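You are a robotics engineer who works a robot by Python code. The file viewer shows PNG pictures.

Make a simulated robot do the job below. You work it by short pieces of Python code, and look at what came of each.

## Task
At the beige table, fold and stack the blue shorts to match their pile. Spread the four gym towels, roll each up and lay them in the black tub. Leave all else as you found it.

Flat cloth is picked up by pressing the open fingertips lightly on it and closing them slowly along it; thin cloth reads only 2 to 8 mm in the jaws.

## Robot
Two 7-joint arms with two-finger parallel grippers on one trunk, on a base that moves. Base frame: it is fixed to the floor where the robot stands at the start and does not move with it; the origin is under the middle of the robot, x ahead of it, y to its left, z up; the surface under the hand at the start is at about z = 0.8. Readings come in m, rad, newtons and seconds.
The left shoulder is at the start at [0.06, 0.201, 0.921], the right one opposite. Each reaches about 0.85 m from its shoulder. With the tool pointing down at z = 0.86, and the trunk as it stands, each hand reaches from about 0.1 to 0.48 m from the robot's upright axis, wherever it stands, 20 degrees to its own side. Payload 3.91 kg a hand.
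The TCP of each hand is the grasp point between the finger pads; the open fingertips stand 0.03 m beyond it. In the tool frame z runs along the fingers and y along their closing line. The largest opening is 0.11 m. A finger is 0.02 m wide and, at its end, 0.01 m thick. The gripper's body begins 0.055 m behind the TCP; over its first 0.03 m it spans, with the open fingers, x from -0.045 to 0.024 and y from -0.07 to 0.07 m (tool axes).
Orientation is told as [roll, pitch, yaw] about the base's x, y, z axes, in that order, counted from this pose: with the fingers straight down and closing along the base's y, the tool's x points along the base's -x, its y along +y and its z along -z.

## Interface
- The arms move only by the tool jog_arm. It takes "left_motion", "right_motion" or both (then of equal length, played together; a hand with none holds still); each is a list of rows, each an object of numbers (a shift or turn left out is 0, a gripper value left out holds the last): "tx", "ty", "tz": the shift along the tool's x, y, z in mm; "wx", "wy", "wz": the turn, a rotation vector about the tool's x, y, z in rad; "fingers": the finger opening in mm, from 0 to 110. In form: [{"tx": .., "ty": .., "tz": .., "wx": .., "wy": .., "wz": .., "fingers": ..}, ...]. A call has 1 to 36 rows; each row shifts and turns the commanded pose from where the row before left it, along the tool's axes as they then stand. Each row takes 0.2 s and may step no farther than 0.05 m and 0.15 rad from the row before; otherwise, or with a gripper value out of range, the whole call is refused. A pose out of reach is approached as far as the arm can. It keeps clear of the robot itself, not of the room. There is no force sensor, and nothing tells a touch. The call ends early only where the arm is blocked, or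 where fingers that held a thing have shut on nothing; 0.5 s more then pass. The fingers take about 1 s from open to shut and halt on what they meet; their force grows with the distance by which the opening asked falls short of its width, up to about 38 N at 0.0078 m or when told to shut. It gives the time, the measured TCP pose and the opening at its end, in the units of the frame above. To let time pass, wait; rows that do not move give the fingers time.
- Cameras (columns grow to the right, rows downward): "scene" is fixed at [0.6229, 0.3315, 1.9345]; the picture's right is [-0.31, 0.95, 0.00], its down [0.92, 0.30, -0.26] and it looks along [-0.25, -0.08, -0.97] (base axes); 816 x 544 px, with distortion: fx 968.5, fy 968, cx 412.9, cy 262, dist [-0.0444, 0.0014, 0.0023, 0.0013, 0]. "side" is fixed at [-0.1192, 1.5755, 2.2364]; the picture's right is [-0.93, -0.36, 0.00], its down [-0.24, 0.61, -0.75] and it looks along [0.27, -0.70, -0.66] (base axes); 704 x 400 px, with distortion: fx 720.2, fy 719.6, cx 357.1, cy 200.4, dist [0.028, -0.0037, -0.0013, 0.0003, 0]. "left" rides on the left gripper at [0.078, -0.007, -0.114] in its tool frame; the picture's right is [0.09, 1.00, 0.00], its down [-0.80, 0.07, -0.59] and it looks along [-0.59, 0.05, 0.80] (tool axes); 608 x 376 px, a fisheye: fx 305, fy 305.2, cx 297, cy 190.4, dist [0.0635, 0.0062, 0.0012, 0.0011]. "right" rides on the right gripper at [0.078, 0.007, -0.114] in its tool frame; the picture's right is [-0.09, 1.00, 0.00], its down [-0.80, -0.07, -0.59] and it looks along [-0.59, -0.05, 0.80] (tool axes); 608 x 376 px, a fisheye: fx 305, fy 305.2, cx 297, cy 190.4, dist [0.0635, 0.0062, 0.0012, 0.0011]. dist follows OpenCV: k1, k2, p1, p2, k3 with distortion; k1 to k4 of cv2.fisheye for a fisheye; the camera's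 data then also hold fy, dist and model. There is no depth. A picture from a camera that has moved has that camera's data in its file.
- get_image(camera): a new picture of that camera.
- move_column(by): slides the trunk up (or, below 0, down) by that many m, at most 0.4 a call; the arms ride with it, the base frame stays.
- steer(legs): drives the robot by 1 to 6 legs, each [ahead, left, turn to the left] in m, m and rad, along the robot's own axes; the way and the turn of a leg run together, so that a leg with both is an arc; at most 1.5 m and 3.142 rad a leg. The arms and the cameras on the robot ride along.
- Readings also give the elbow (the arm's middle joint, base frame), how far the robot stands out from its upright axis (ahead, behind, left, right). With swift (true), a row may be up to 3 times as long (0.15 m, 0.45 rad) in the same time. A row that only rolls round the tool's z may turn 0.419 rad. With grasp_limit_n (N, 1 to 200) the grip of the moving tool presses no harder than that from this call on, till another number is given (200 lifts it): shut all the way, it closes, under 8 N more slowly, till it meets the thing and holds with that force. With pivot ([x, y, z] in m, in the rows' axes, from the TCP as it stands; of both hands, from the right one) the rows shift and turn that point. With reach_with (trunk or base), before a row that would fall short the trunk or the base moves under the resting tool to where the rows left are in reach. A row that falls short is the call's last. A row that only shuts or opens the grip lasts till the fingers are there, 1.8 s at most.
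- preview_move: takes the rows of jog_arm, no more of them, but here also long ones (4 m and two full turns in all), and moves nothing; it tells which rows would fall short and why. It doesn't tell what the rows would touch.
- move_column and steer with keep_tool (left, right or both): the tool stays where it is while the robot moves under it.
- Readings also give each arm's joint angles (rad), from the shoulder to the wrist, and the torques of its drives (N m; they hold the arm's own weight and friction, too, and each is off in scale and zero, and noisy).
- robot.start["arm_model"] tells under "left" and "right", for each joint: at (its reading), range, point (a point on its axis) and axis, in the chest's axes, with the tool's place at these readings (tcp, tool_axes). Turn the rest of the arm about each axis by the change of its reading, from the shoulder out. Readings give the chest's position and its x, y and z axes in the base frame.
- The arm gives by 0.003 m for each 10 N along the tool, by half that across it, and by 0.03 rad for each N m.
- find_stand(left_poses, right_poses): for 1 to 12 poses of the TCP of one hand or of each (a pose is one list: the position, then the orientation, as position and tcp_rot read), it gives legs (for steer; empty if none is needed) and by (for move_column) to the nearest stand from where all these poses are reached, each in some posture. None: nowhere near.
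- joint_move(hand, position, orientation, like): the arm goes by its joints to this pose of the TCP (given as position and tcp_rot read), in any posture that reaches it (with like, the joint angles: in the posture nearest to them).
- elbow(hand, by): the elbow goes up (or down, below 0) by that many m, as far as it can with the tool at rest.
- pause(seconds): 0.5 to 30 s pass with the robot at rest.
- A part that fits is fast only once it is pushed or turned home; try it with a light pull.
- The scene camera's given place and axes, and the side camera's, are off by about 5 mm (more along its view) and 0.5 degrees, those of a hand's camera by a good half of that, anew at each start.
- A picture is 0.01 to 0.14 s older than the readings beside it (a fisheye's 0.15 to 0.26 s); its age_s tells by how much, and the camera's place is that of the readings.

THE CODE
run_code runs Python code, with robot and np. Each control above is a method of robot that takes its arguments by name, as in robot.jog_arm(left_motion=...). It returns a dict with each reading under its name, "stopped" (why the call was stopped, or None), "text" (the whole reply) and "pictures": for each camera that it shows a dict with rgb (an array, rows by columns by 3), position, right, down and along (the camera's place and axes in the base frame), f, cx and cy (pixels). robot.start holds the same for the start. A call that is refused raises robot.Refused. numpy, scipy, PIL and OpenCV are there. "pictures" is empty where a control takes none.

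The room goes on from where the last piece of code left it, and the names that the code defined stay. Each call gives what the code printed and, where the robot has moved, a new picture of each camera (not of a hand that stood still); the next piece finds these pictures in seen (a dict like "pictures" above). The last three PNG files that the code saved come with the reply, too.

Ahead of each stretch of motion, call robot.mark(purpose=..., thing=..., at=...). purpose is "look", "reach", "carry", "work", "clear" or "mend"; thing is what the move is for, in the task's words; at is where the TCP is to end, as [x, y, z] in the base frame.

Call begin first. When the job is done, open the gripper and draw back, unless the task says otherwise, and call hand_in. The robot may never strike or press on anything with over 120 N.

Request:
begin()

```text
The code runs in /workdir/runs/start0.
time: 0.0
left_position: [0.3575, 0.4458, 0.9648]
left_tcp_rot: [0.0, 0.002, 0.0]
left_grip_width: 0.11
left_joint angles: [0.312, 0.052, -0.145, 1.581, -0.312, 1.36, -0.414]
left_joint torques: [-2.93, -11.83, 2.23, -6.13, 0.05, 0.09, 0.03]
left_elbow: [0.077, 0.322, 1.236]
right_position: [0.3772, 0.0008, 1.034]
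right_tcp_rot: [-0.002, 0.002, 0.0]
right_grip_width: 0.11
right_joint angles: [-0.845, 0.407, -0.124, 1.426, -0.209, 1.548, 0.756]
right_joint torques: [-3.08, -7.79, 2.59, -5.39, 0.06, 0.03, 0.07]
right_elbow: [0.149, -0.214, 1.247]
trunk travel left (down, up): [-0.365, 0.225]
robot x, y, heading: [0.0017, 0.0015, -0.002]
stands out: [0.43, 0.29, 0.52, 0.3]
chest position: [0.0012, 0.0009, 0.9207]
chest axes: [[1.0, 0.0, -0.0013], [0.0, 1.0, -0.0009], [0.0013, 0.0009, 1.0]]
at 0 s; pictures: scene, right, left, side
```

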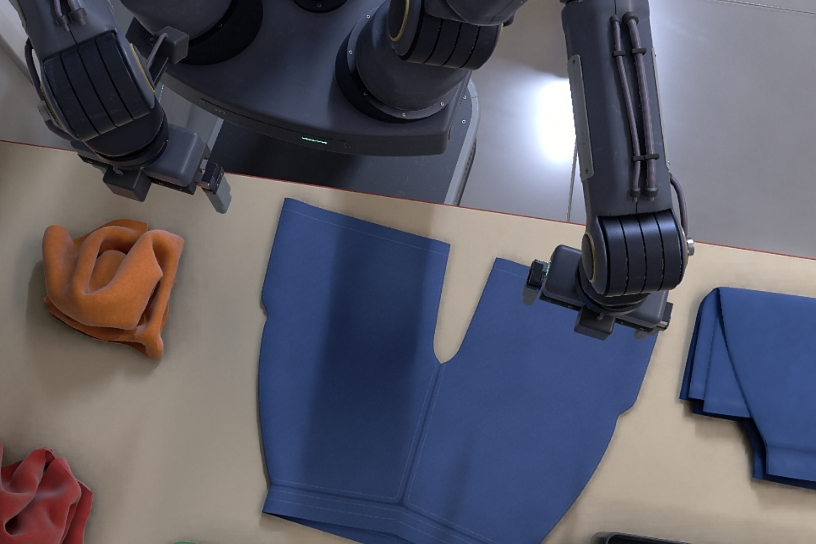

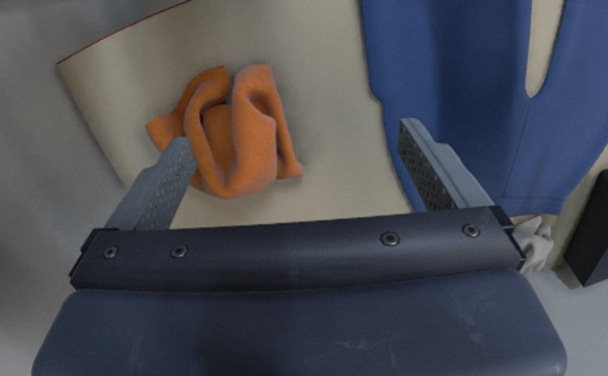

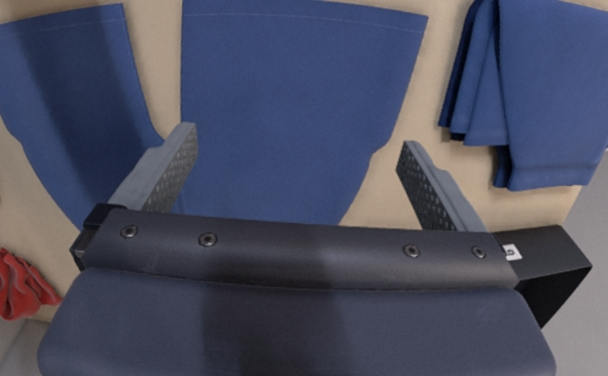

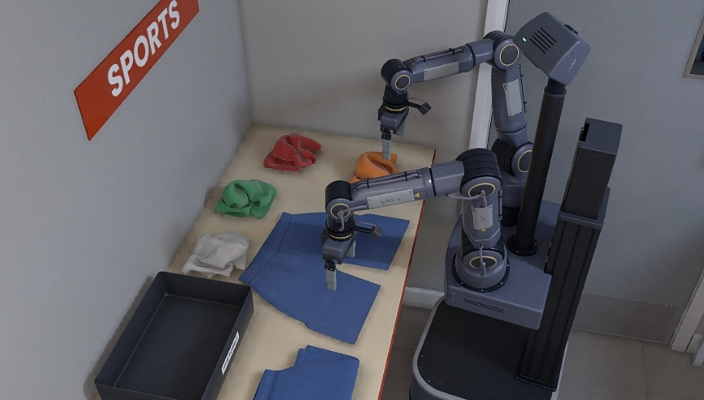

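```python
import numpy as np, cv2
from PIL import Image
S=robot.start
print(S.keys())
print(S['text'])
for k,v in S['pictures'].items():
    print(k,{a:(b if a!='rgb' else b.shape) for a,b in v.items()})
print(S['arm_model'])
def save(name,rgb,s=2,crop=None):
    a=rgb if crop is None else rgb[crop[1]:crop[3],crop[0]:crop[2]]
    Image.fromarray(cv2.resize(a,None,fx=s,fy=s,interpolation=cv2.INTER_CUBIC)).save(name)
save('scene.png',S['pictures']['scene']['rgb'],2)
save('side.png',S['pictures']['side']['rgb'],3,(60,100,460,400))
save('left.png',S['pictures']['left']['rgb'],2.5)
```

```text
dict_keys(['stopped', 'text', 'time', 'left_position', 'left_tcp_rot', 'left_grip_width', 'left_joint angles', 'left_joint torques', 'left_elbow', 'right_position', 'right_tcp_rot', 'right_grip_width', 'right_joint angles', 'right_joint torques', 'right_elbow', 'trunk travel left (down, up)', 'robot x, y, heading', 'stands out', 'chest position', 'chest axes', 'pictures', 'arm_model'])
time: 0.0
left_position: [0.3575, 0.4458, 0.9648]
left_tcp_rot: [0.0, 0.002, 0.0]
left_grip_width: 0.11
left_joint angles: [0.312, 0.052, -0.145, 1.581, -0.312, 1.36, -0.414]
left_joint torques: [-2.93, -11.83, 2.23, -6.13, 0.05, 0.09, 0.03]
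left_elbow: [0.077, 0.322, 1.236]
right_position: [0.3772, 0.0008, 1.034]
right_tcp_rot: [-0.002, 0.002, 0.0]
right_grip_width: 0.11
right_joint angles: [-0.845, 0.407, -0.124, 1.426, -0.209, 1.548, 0.756]
right_joint torques: [-3.08, -7.79, 2.59, -5.39, 0.06, 0.03, 0.07]
right_elbow: [0.149, -0.214, 1.247]
trunk travel left (down, up): [-0.365, 0.225]
robot x, y, heading: [0.0017, 0.0015, -0.002]
stands out: [0.43, 0.29, 0.52, 0.3]
chest position: [0.0012, 0.0009, 0.9207]
chest axes: [[1.0, 0.0, -0.0013], [0.0, 1.0, -0.0009], [0.0013, 0.0009, 1.0]]
scene {'position': array([0.6229, 0.3315, 1.9345]), 'right': array([-0.3082,  0.9513,  0.    ]), 'down': array([ 0.9182,  0.2975, -0.2617]), 'along': array([-0.249 , -0.0807, -0.9651]), 'f': 968.5, 'cx': 412.9, 'cy': 262.0, 'fy': 968.0, 'dist': array([-0.0444,  0.0014,  0.0023,  0.0013,  0.    ]), 'model': 'radial', 'age_s': 0.086, 'rgb': (544, 816, 3)}
right {'position': array([0.2993, 0.0082, 1.1479]), 'right': array([ 0.0889,  0.9961, -0.0022]), 'down': array([ 0.8026, -0.0702,  0.5925]), 'along': array([ 0.5899, -0.0544, -0.8057]), 'f': 305.0, 'cx': 297.0, 'cy': 190.4, 'fy': 305.2, 'dist': array([0.0635, 0.0062, 0.0012, 0.0011]), 'model': 'fisheye', 'age_s': 0.236, 'rgb': (376, 608, 3)}
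left {'position': array([0.2789, 0.4388, 1.0794]), 'right': array([-0.0873,  0.9962, -0.0012]), 'down': array([0.8025, 0.0711, 0.5925]), 'along': array([ 0.5904,  0.0508, -0.8056]), 'f': 305.0, 'cx': 297.0, 'cy': 190.4, 'fy': 305.2, 'dist': array([0.0635, 0.0062, 0.0012, 0.0011]), 'model': 'fisheye', 'age_s': 0.247, 'rgb': (376, 608, 3)}
side {'position': array([-0.1192,  1.5755,  2.2364]), 'right': array([-0.9326, -0.3609,  0.    ]), 'down': array([-0.2369,  0.6122, -0.7544]), 'along': array([ 0.2723, -0.7036, -0.6564]), 'f': 720.2, 'cx': 357.1, 'cy': 200.4, 'fy': 719.6, 'dist': array([ 0.028 , -0.0037, -0.0013,  0.0003,  0.    ]), 'model': 'radial', 'age_s': 0.109, 'rgb': (400, 704, 3)}
{'left': {'at': [0.31311, 0.05271, -0.14434, 1.5804, -0.31259, 1.35996, -0.41399], 'range': [[-2.25147, 2.25147], [-1.46608, 2.05949], [-2.56563, 2.56563], [0.03491, 2.6529], [-2.86234, 2.86234], [-2.00713, 2.00713], [-3.00197, 3.00197]], 'point': [[0.059, 0.1455, -0.1508], [0.0588, 0.2006, 0.0005], [0.0638, 0.2367, 0.0951], [0.0754, 0.3212, 0.3158], [0.1648, 0.3604, 0.2951], [0.3548, 0.4439, 0.251], [0.3549, 0.4439, 0.181]], 'axis': [[-0.0012, 0.342, 0.9397], [-0.3076, 0.894, -0.3258], [-0.049, -0.3568, -0.9329], [-0.441, 0.8458, -0.3003], [-0.8957, -0.3932, 0.2078], [-0.4019, 0.9157, 0.0005], [-0.0011, -0.001, 1.0]], 'slides': [False, False, False, False, False, False, False], 'tcp': [0.3551, 0.4441, 0.046], 'tool_axes': [[-1.0, 0.0004, -0.0011], [0.0004, 1.0, 0.001], [0.0011, 0.001, -1.0]]}, 'right': {'at': [-0.84509, 0.40736, -0.12462, 1.42593, -0.21031, 1.54863, 0.75555], 'range': [[-2.25147, 2.25147], [-1.46608, 2.05949], [-2.56563, 2.56563], [0.03491, 2.6529], [-2.86234, 2.86234], [-2.00713, 2.00713], [-3.00197, 3.00197]], 'point': [[0.059, -0.1469, -0.151], [0.0588, -0.2023, 0.0001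], [0.0854, -0.2061, 0.0979], [0.1473, -0.2149, 0.3261], [0.22, -0.1465, 0.324], [0.3745, -0.0012, 0.3194], [0.3745, -0.0012, 0.2494]], 'axis': [[0.0012, 0.3438, -0.9391], [-0.7483, 0.6232, 0.2272], [0.2617, -0.0374, 0.9644], [-0.6668, 0.7154, 0.2087], [0.7283, 0.685, -0.0214], [-0.6851, 0.7284, -0.0001], [0.0006, 0.0005, -1.0]], 'slides': [False, False, False, False, False, False, False], 'tcp': [0.3746, -0.0011, 0.1144], 'tool_axes': [[-1.0, 0.0007, -0.0006], [0.0007, 1.0, 0.0005], [0.0006, 0.0005, -1.0]]}}
at 0 s; pictures: scene.png, side.png, left.png
```

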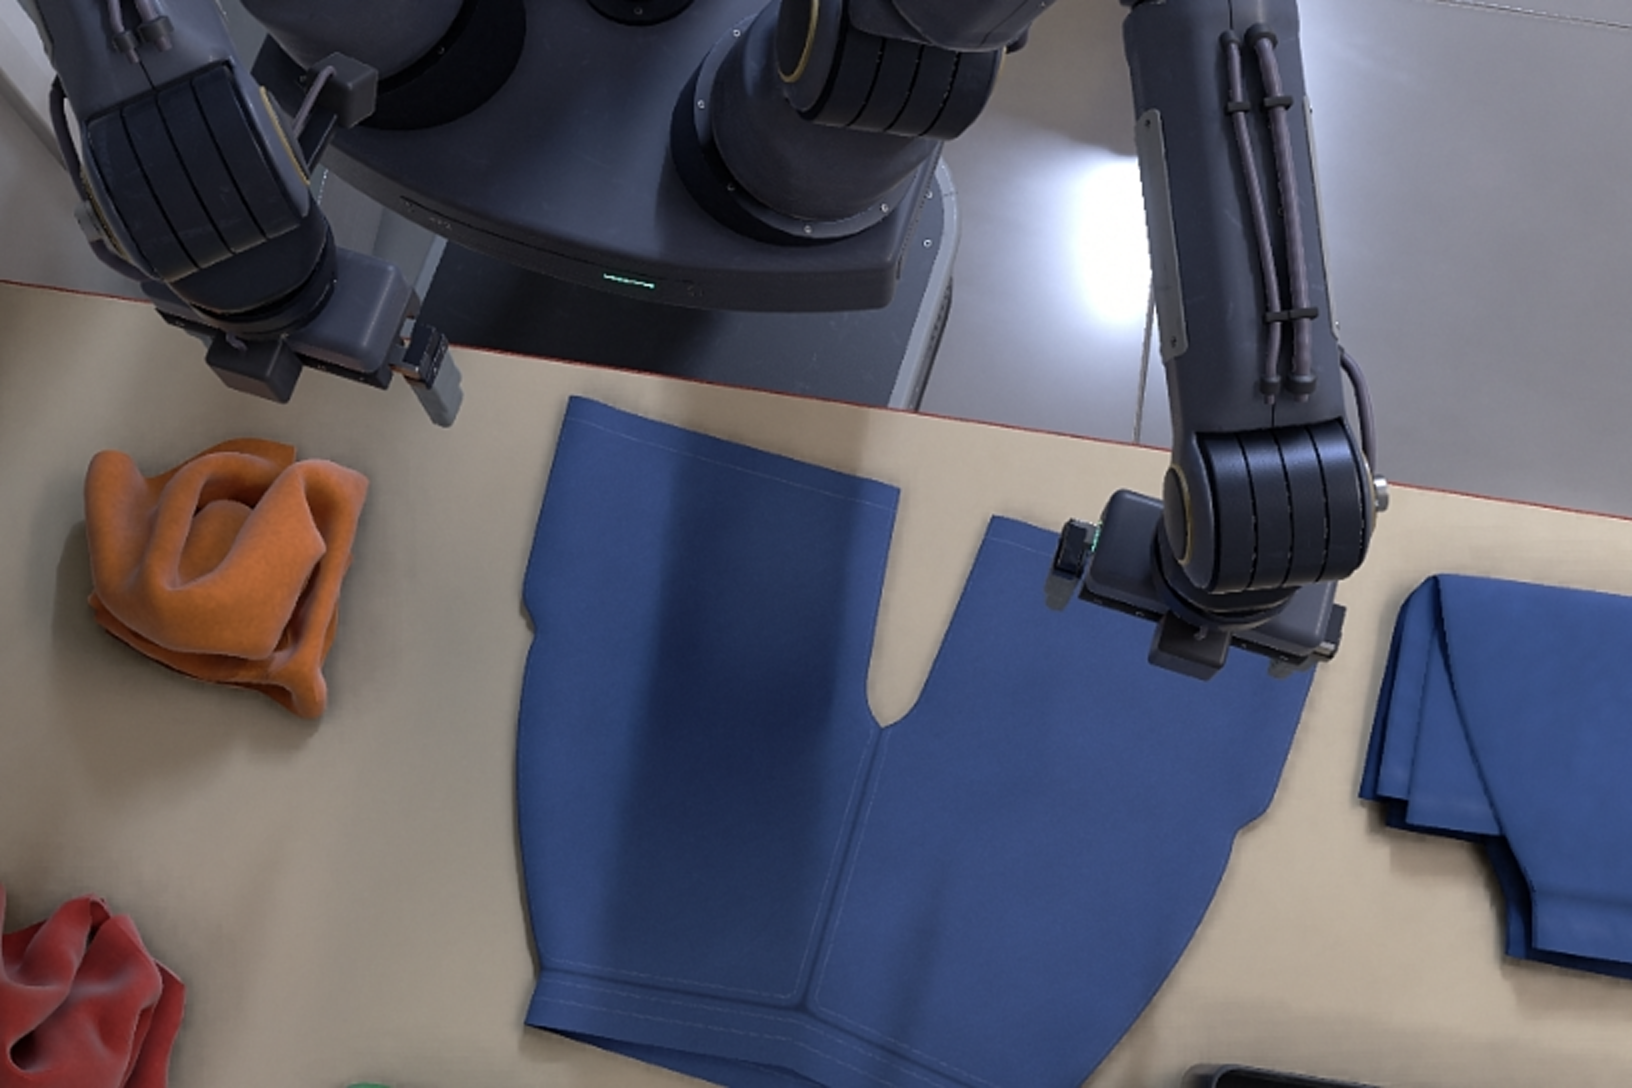

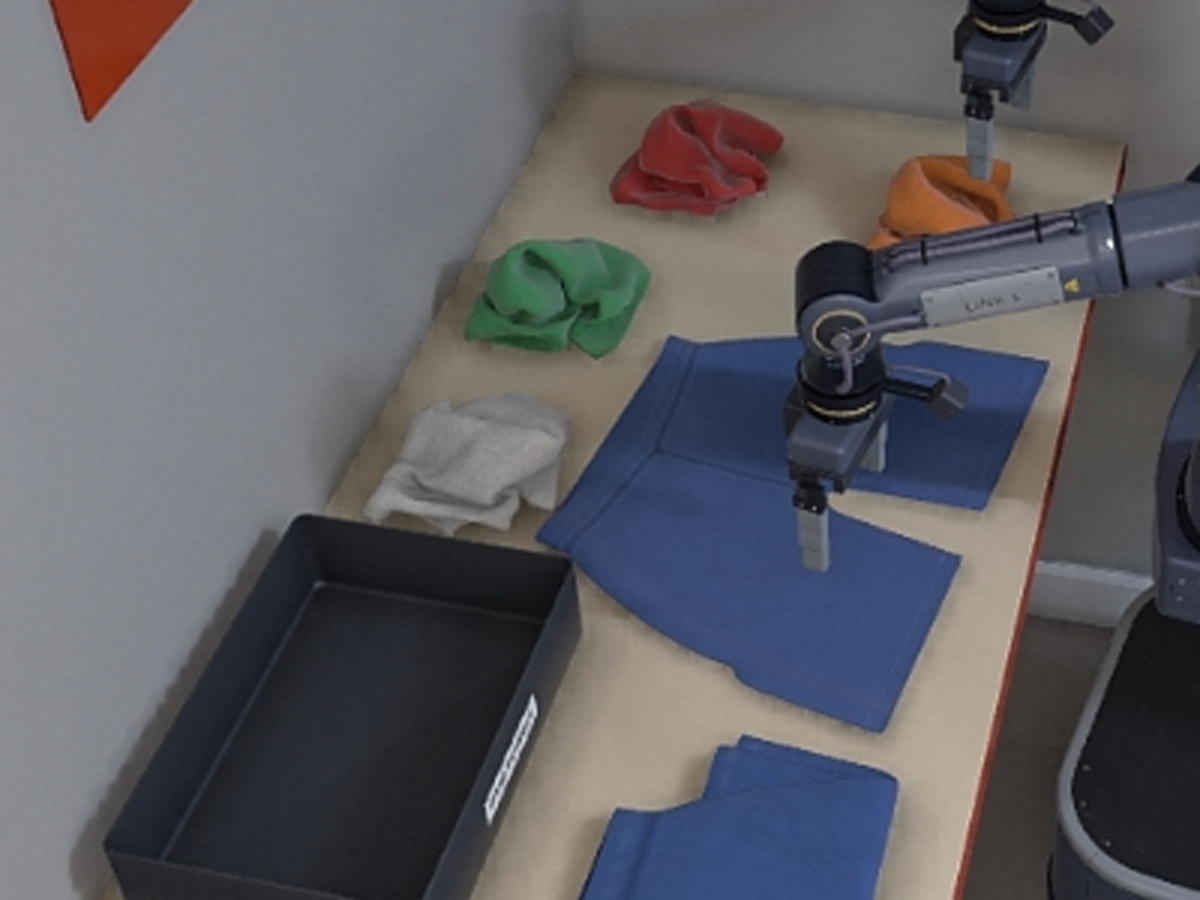

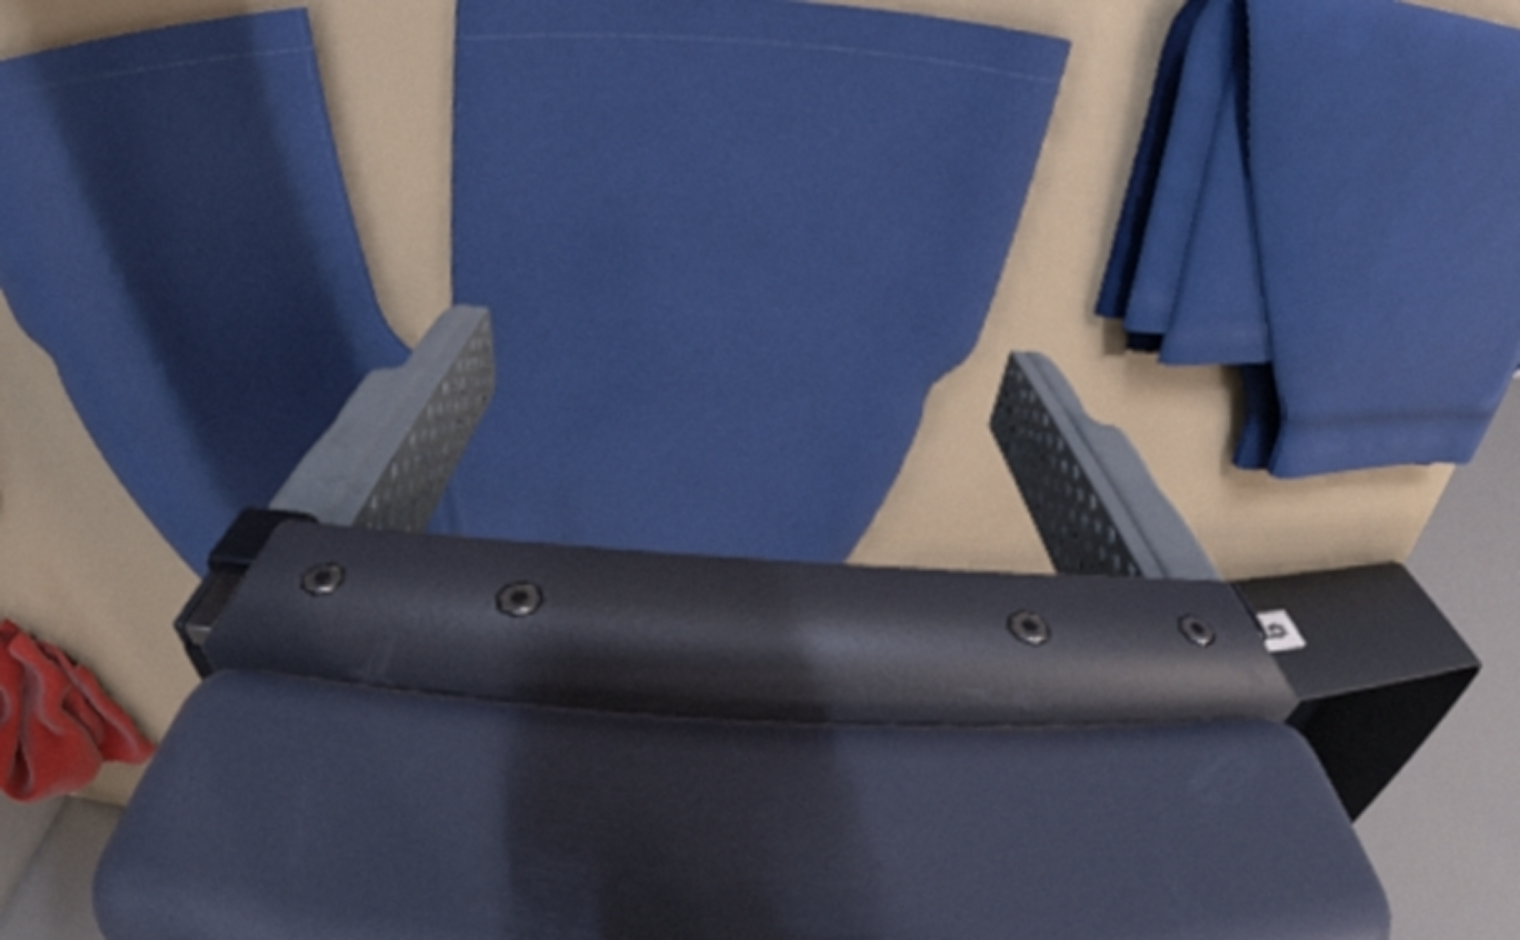

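```python
def Kof(c): return np.array([[c['f'],0,c['cx']],[0,c.get('fy',c['f']),c['cy']],[0,0,1.]])
def Rof(c):
    R=np.array([c['right'],c['down'],c['along']],float)
    u,_,vt=np.linalg.svd(R); return u@vt
def ray(c,uv):
    p=np.array(uv,float).reshape(-1,1,2)
    if c['model']=='fisheye': n=cv2.fisheye.undistortPoints(p,Kof(c),np.array(c['dist'],float))
    else: n=cv2.undistortPoints(p,Kof(c),np.array(c['dist'],float))
    n=n.reshape(-1,2); d=np.c_[n,np.ones(len(n))]@Rof(c)
    return d/np.linalg.norm(d,axis=1,keepdims=True)
def onz(c,uv,z):
    d=ray(c,uv); o=np.array(c['position']); t=(z-o[2])/d[:,2]
    r=o+d*t[:,None]
    return r[0] if len(r)==1 else r
def proj(c,P):
    P=np.array(P,float).reshape(-1,3); q=(P-np.array(c['position']))@Rof(c).T
    k=np.array(c['dist'],float); K=Kof(c)
    if c['model']=='fisheye':
        r=np.hypot(q[:,0],q[:,1])+1e-12; th=np.arctan2(r,q[:,2])
        td=th*(1+k[0]*th**2+k[1]*th**4+k[2]*th**6+k[3]*th**8)
        x=q[:,0]/r*td; y=q[:,1]/r*td
    else:
        zz=np.maximum(q[:,2],1e-3); a=q[:,0]/zz; b=q[:,1]/zz; r2=np.minimum(a*a+b*b,3)
        rad=1+k[0]*r2+k[1]*r2**2+k[4]*r2**3
        x=a*rad+2*k[2]*a*b+k[3]*(r2+2*a*a); y=b*rad+k[2]*(r2+2*b*b)+2*k[3]*a*b
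    return np.c_[K[0,0]*x+K[0,2],K[1,1]*y+K[1,2]]
def tri(obs):
    A=np.zeros((3,3));b=np.zeros(3)
    for c,uv in obs:
        d=ray(c,uv)[0];M=np.eye(3)-np.outer(d,d);A+=M;b+=M@np.array(c['position'])
    p=np.linalg.solve(A,b)
    return p,[np.round(proj(c,p)[0]-np.array(uv),1) for c,uv in obs]
def ortho(c,z,xr=(0.15,1.15),yr=(-0.55,1.1),ppm=900,grid=0.1,name=None,pts=None,gain=1.0):
    # picture as the robot sees it: up=+x, left=+y
    xs=np.arange(xr[1],xr[0],-1/ppm); ys=np.arange(yr[1],yr[0],-1/ppm)
    X,Y=np.meshgrid(xs,ys,indexing='ij')
    uv=proj(c,np.c_[X.ravel(),Y.ravel(),np.full(X.size,z)]).astype(np.float32).reshape(X.shape+(2,))
    im=cv2.remap(c['rgb'],uv[...,0],uv[...,1],cv2.INTER_CUBIC)
    if gain!=1: im=np.clip(im*gain,0,255).astype(np.uint8)
    im=np.ascontiguousarray(im)
    if grid:
        ov=im.copy()
        for x in np.arange(np.ceil(xr[0]/grid)*grid,xr[1],grid):
            r=int(round((xr[1]-x)*ppm)); cv2.line(ov,(0,r),(im.shape[1],r),(255,255,255),1)
        for y in np.arange(np.ceil(yr[0]/grid)*grid,yr[1],grid):
            r=int(round((yr[1]-y)*ppm)); cv2.line(ov,(r,0),(r,im.shape[0]),(255,255,255),1)
        im=cv2.addWeighted(ov,0.3,im,0.7,0)
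        for x in np.arange(np.ceil(xr[0]/grid)*grid,xr[1],grid):
            r=int(round((xr[1]-x)*ppm)); cv2.putText(im,'%.2f'%x,(2,r-2),0,0.45,(255,255,0),1)
        for y in np.arange(np.ceil(yr[0]/grid)*grid,yr[1],grid):
            r=int(round((yr[1]-y)*ppm)); cv2.putText(im,'%.2f'%y,(r+2,12),0,0.45,(255,255,0),1)
    if pts is not None:
        for p in pts: cv2.circle(im,(int(round((yr[1]-p[1])*ppm)),int(round((xr[1]-p[0])*ppm))),4,(255,0,255),1)
    if name: Image.fromarray(im).save(name)
    return im
P0=S['pictures']; sc,sd,lc,rc=P0['scene'],P0['side'],P0['left'],P0['right']
def sdp(x,y): return (60+(x+0.5)/3-0.5,100+(y+0.5)/3-0.5)
np.set_printoptions(precision=4,suppress=True)
print(tri([(sc,(449.5,244)),(sd,sdp(982,508)),(lc,(122.5,3))]))
print(tri([(sc,(285,198)),(sd,sdp(1048,361))]))
print(tri([(sc,(496,258)),(sd,sdp(961,557))]))
print(tri([(sc,(262.5,512)),(sd,sdp(668,336))]))
print(tri([(sd,sdp(881,732)),(lc,(428,16.5))]))
print(tri([(sc,(441,363)),(rc,(531,97))]))
print(tri([(sc,(618,416)),(lc,(373,153))]))
print(tri([(sc,(267,316)),(rc,(382,103))]))
ortho(sc,0.8,name='a.png'); ortho(sd,0.8,name='b.png'); ortho(lc,0.8,name='c.png');
```

```text
(array([0.2932, 0.2744, 0.797 ]), [array([2.1, 0. ]), array([1.1, 1.3]), array([-4.4,  5.4])])
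(array([0.3017, 0.0613, 0.7995]), [array([0.3, 0.9]), array([ 0.3, -0.2])])
(array([0.2945, 0.332 , 0.7957]), [array([0.4, 1.3]), array([ 0.6, -0.2])])
(array([0.6642, 0.1654, 0.8018]), [array([0.2, 1. ]), array([ 0.4, -0.1])])
(array([0.2848, 0.5511, 0.8119]), [array([0.9, 0.2]), array([0.1, 2.6])])
(array([0.4309, 0.3101, 0.8007]), [array([ 4.8, -4.4]), array([-3.7,  4.2])])
(array([0.4309, 0.5282, 0.7947]), [array([5.3, 0.3]), array([-5.6,  0.1])])
(array([0.4411, 0.0954, 0.7911]), [array([ 6.3, -2.5]), array([-4.8,  4.3])])
at 0 s; pictures: a.png, b.png, c.png
```

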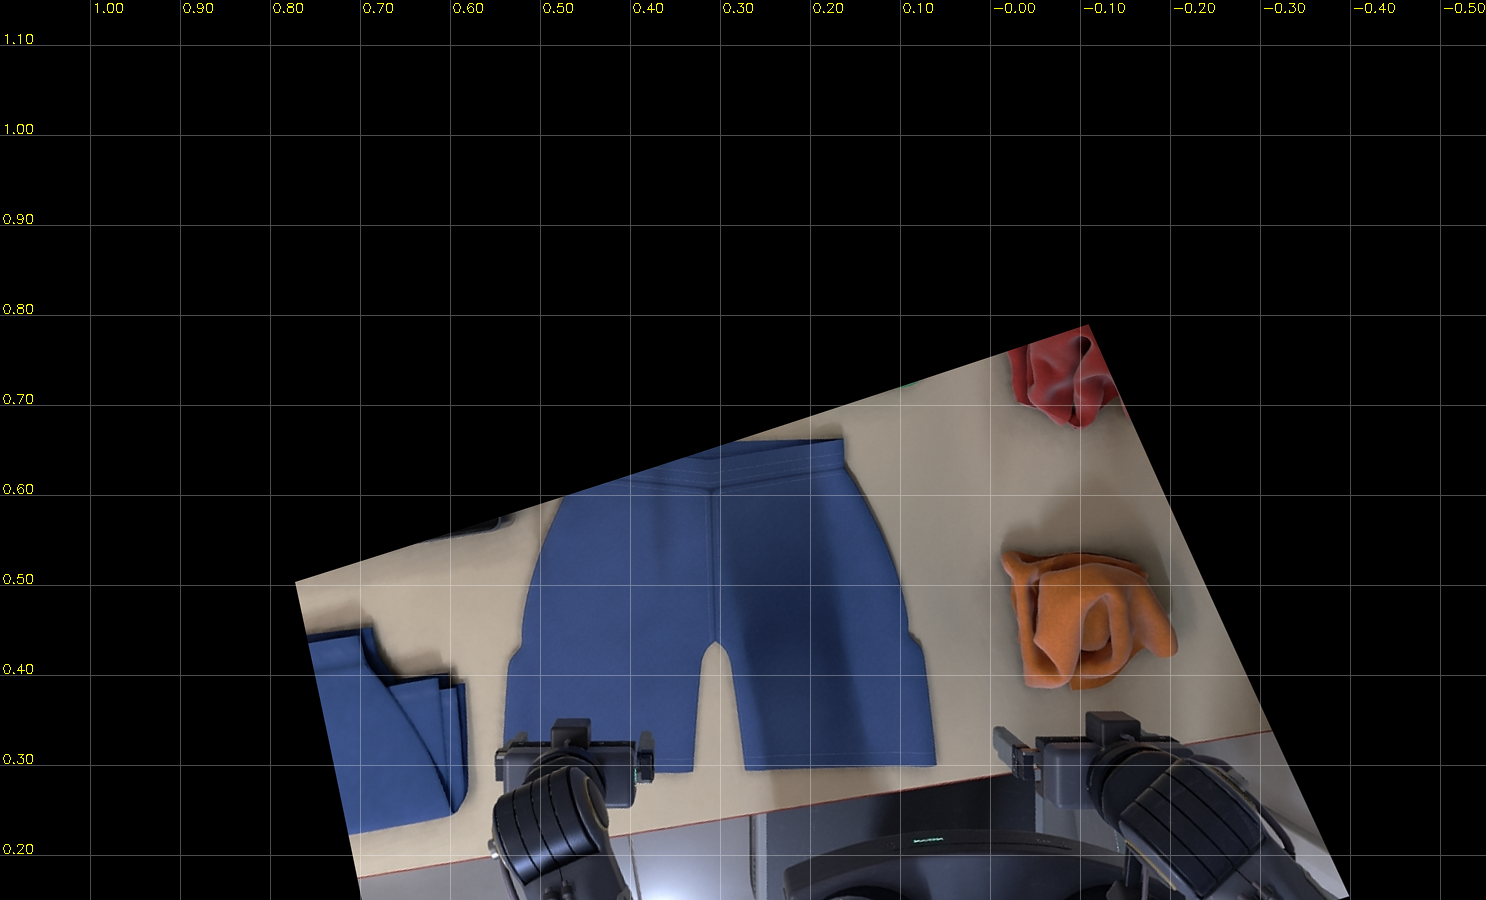

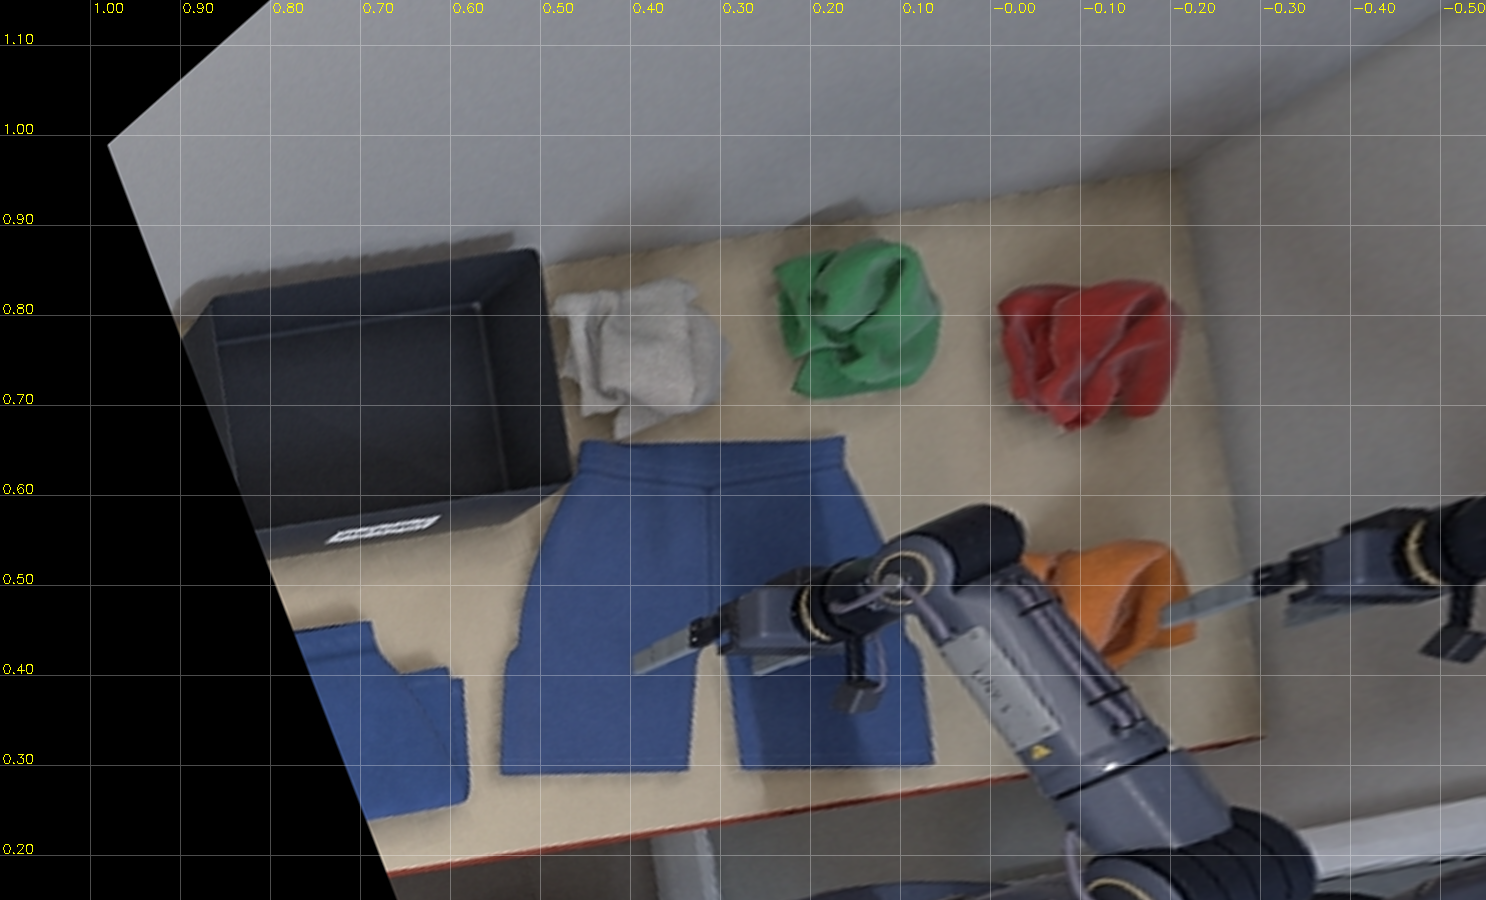

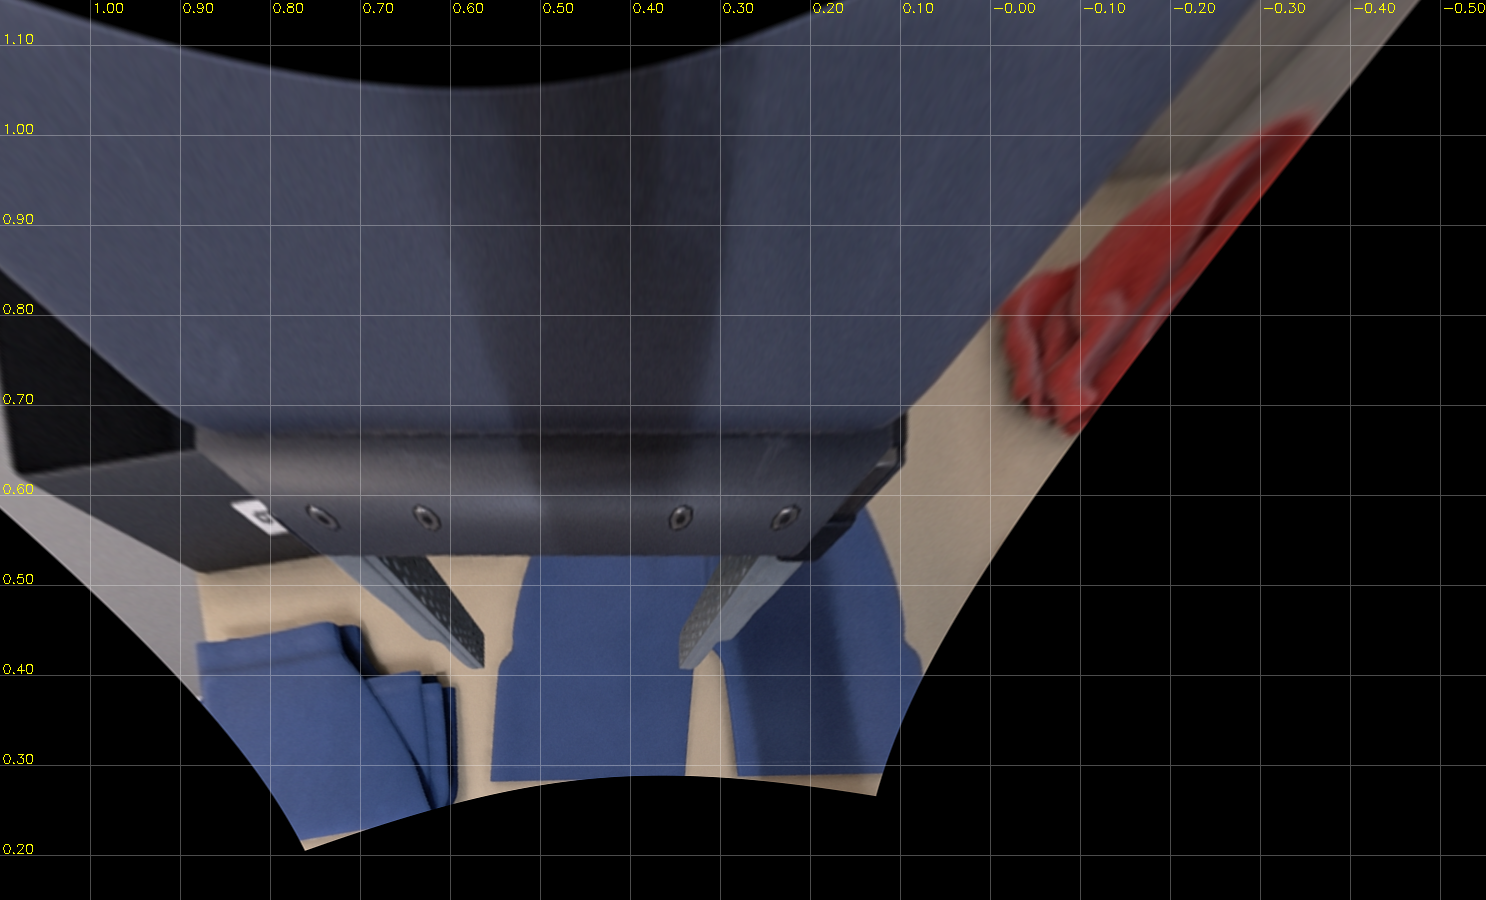

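```python
import time
from scipy.spatial.transform import Rotation as Rot, Slerp
R0=np.diag([-1.,1,-1])
def Rrpy(r): return Rot.from_euler('xyz',r).as_matrix()@R0
def rpyR(R): return Rot.from_matrix(R@R0.T).as_euler('xyz')
last=dict(S)
def pose(h,r=None):
    r=last if r is None else r
    return np.array(r[h+'_position'],float),Rrpy(r[h+'_tcp_rot'])
def row(p,R,p2,R2,f=None):
    t=R.T@(np.array(p2)-p)*1000; w=Rot.from_matrix(R.T@R2).as_rotvec()
    d=dict(tx=float(t[0]),ty=float(t[1]),tz=float(t[2]),wx=float(w[0]),wy=float(w[1]),wz=float(w[2]))
    if f is not None: d['fingers']=float(f)
    return d
p,R=pose('left')
for x in (0.5,0.6,0.66,0.72):
    r=robot.preview_move(left_motion=[row(p,R,[x,0.3,0.83],R)])
    print(x,r['text'])
print(r.keys())
print(robot.find_stand(left_poses=[[0.65,0.44,0.83,0,0,0],[0.3,0.53,0.83,0,0,0],[0.65,0.17,0.83,0,0,0]],right_poses=[[0.65,0.17,0.83,0,0,0],[0.3,0.07,0.83,0,0,0]])['text'])
save('a.png',sd['rgb'],3,(330,0,704,400))
save('b.png',sc['rgb'],4,(640,250,816,544))
ortho(rc,0.8,name='c.png');
```

```text
0.5 every row is in reach
0.6 every row is in reach
0.66 every row is in reach
0.72 left hand would fall short: row 1 (row 1: joint 4 at its end (1 is at the shoulder); short by 0.035 m and 0.0 rad; no clear posture reaches the last pose from here; it does with the base 0.1 m ahead and 0.0 to the left; it does with the tool turned by [0.367, -0.367, 0.0] rad about the base axes; with reach_with the robot looks for a place from which the rows are in reach)
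dict_keys(['stopped', 'text', 'left hand would fall short', 'pictures'])
legs: [[0.225, 0.0, 0.0], [0.0, 0.0, 0.262]]
by: -0.1
at 0 s; pictures: scene, side, a.png, b.png, c.png
```

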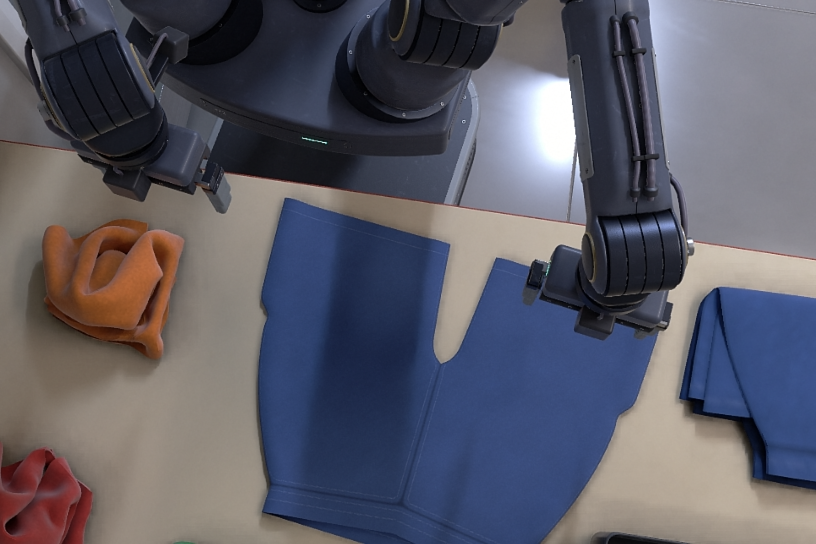

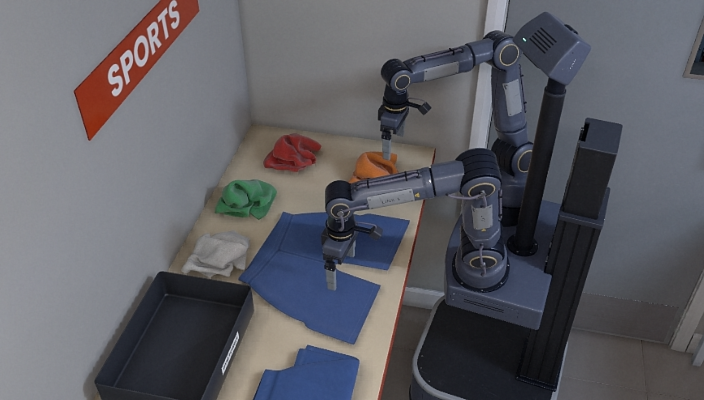

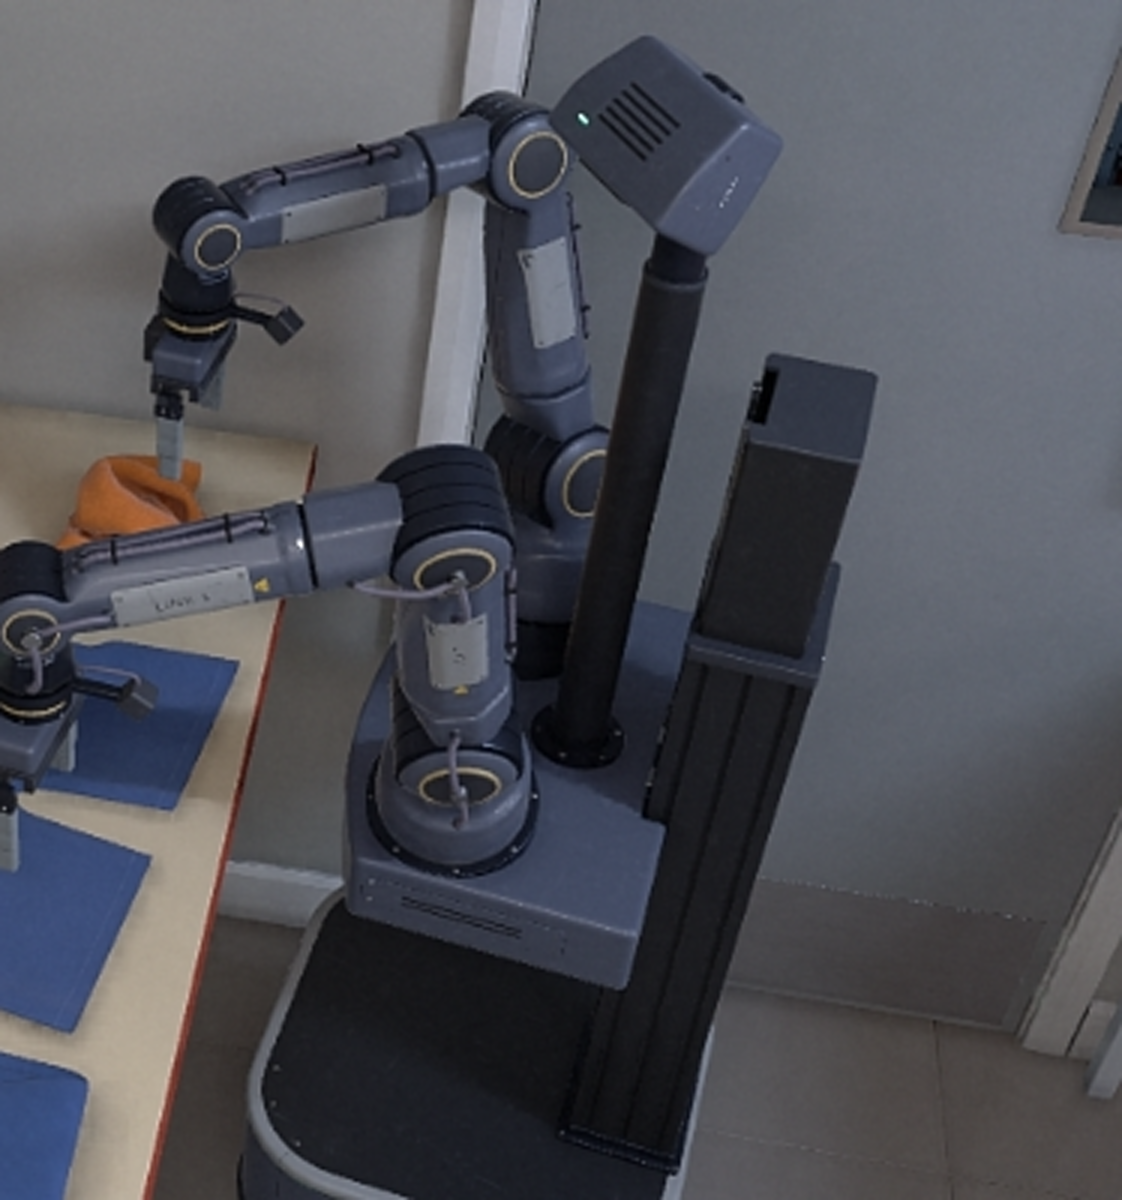

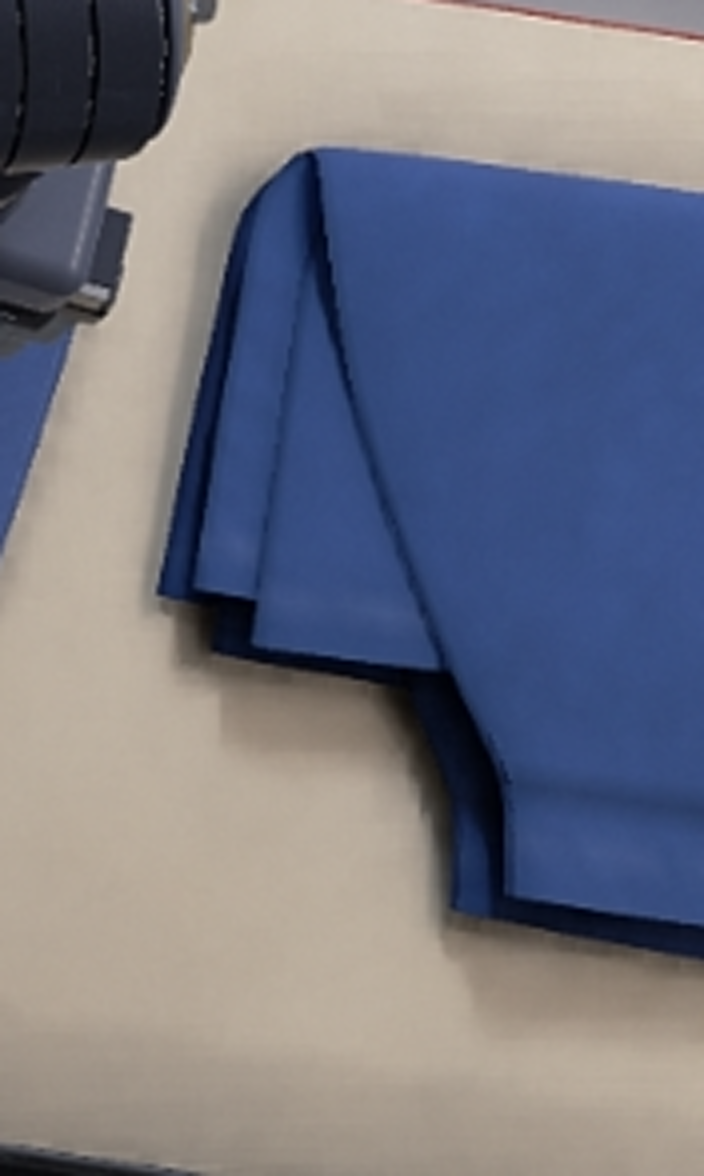

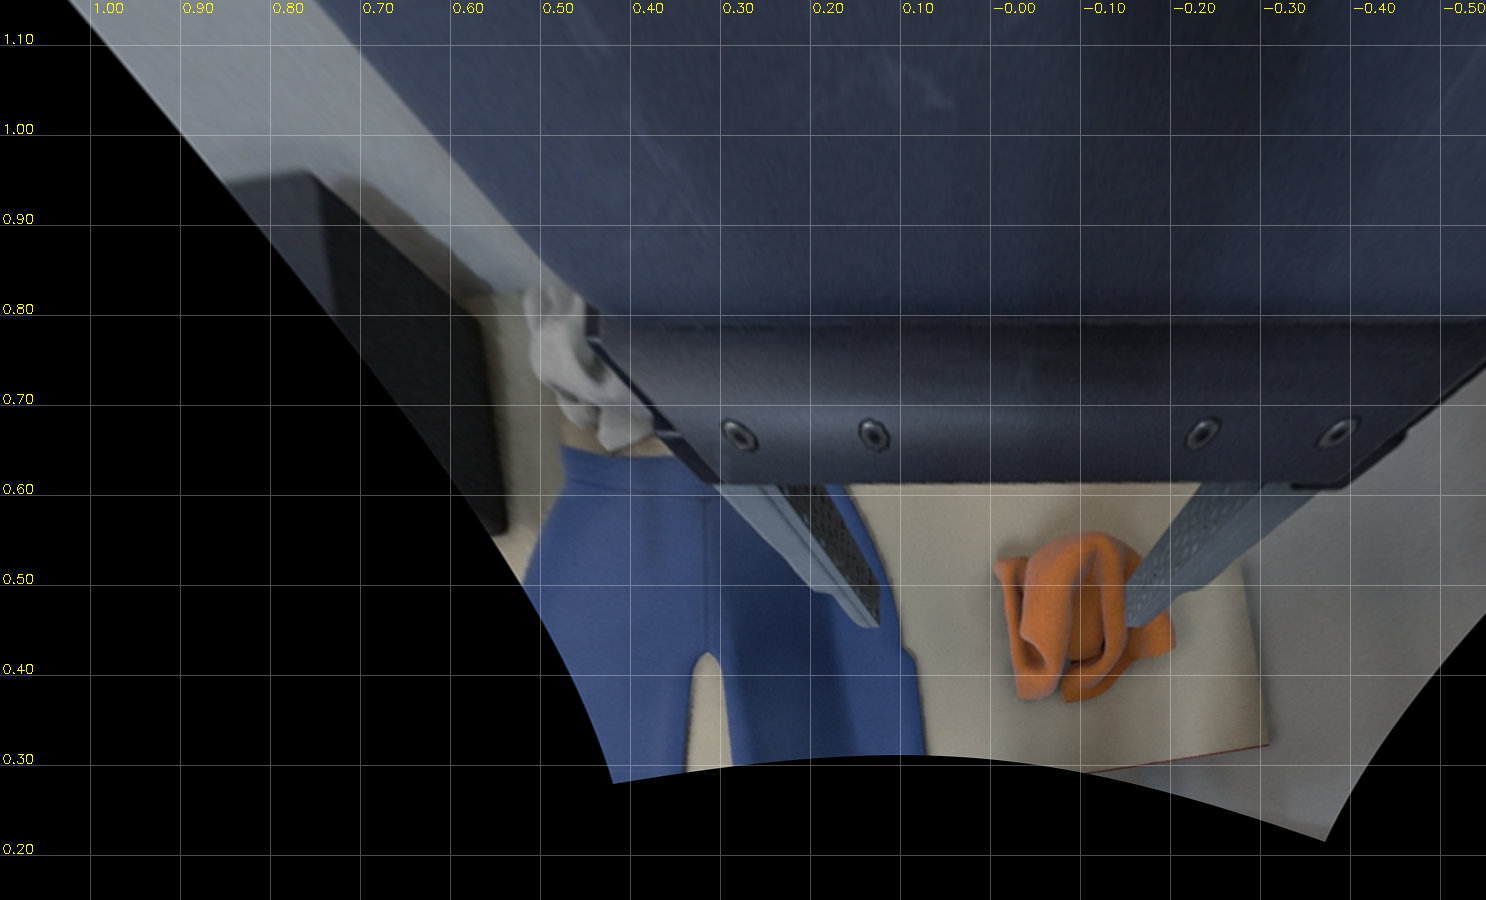

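```python
def tips(h,r=None):
    r=last if r is None else r
    p,R=pose(h,r); w=r[h+'_grip_width']/2; out=[]
    for s in (-1,1):
        out.append(np.array([p+R@np.array([x,s*y,0.03]) for x,y in ((0.01,w),(0.01,w+0.01),(-0.01,w+0.01),(-0.01,w))]))
    return out
def zoom(c,ctr,half=25,s=10,polys=None,gain=1.0,tick=10):
    x0,y0=int(round(ctr[0]))-half,int(round(ctr[1]))-half
    pad=cv2.copyMakeBorder(c['rgb'],200,200,200,200,cv2.BORDER_CONSTANT)
    a=pad[y0+200:y0+200+2*half,x0+200:x0+200+2*half]
    a=np.clip(cv2.resize(a,None,fx=s,fy=s,interpolation=cv2.INTER_CUBIC)*gain,0,255).astype(np.uint8)
    for q in (polys or []):
        uv=(proj(c,q)-[x0,y0]+0.5)*s
        cv2.polylines(a,[uv.round().astype(np.int32)],True,(255,0,0),1)
    for x in range(x0,x0+2*half):
        if x%tick==0:
            X=int((x-x0+0.5)*s); cv2.line(a,(X,0),(X,10),(255,255,0),1); cv2.putText(a,str(x),(X+2,20),0,0.4,(255,255,0),1)
    for y in range(y0,y0+2*half):
        if y%tick==0:
            Y=int((y-y0+0.5)*s); cv2.line(a,(0,Y),(10,Y),(255,255,0),1); cv2.putText(a,str(y),(12,Y+4),0,0.4,(255,255,0),1)
    return a
def sheet(ims,n,name):
    while len(ims)%n: ims.append(np.zeros_like(ims[0]))
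    Image.fromarray(np.vstack([np.hstack(ims[i:i+n]) for i in range(0,len(ims),n)])).save(name)
TL,TR=tips('left'),tips('right')
ims=[]
for c,T in ((sc,TL[0]),(sc,TL[1]),(sc,TR[1]),(sd,TL[0]),(sd,TL[1]),(sd,TR[1])):
    ims.append(zoom(c,proj(c,T).mean(0),22,11,[T],1.3))
sheet(ims,3,'a.png')
ims=[]
for c,T in ((lc,TL[0]),(lc,TL[1]),(rc,TR[0]),(rc,TR[1])):
    ims.append(zoom(c,proj(c,T).mean(0),30,9,[T],1.3))
sheet(ims,2,'b.png')
```

```text
at 0 s; pictures: a.png, b.png
```

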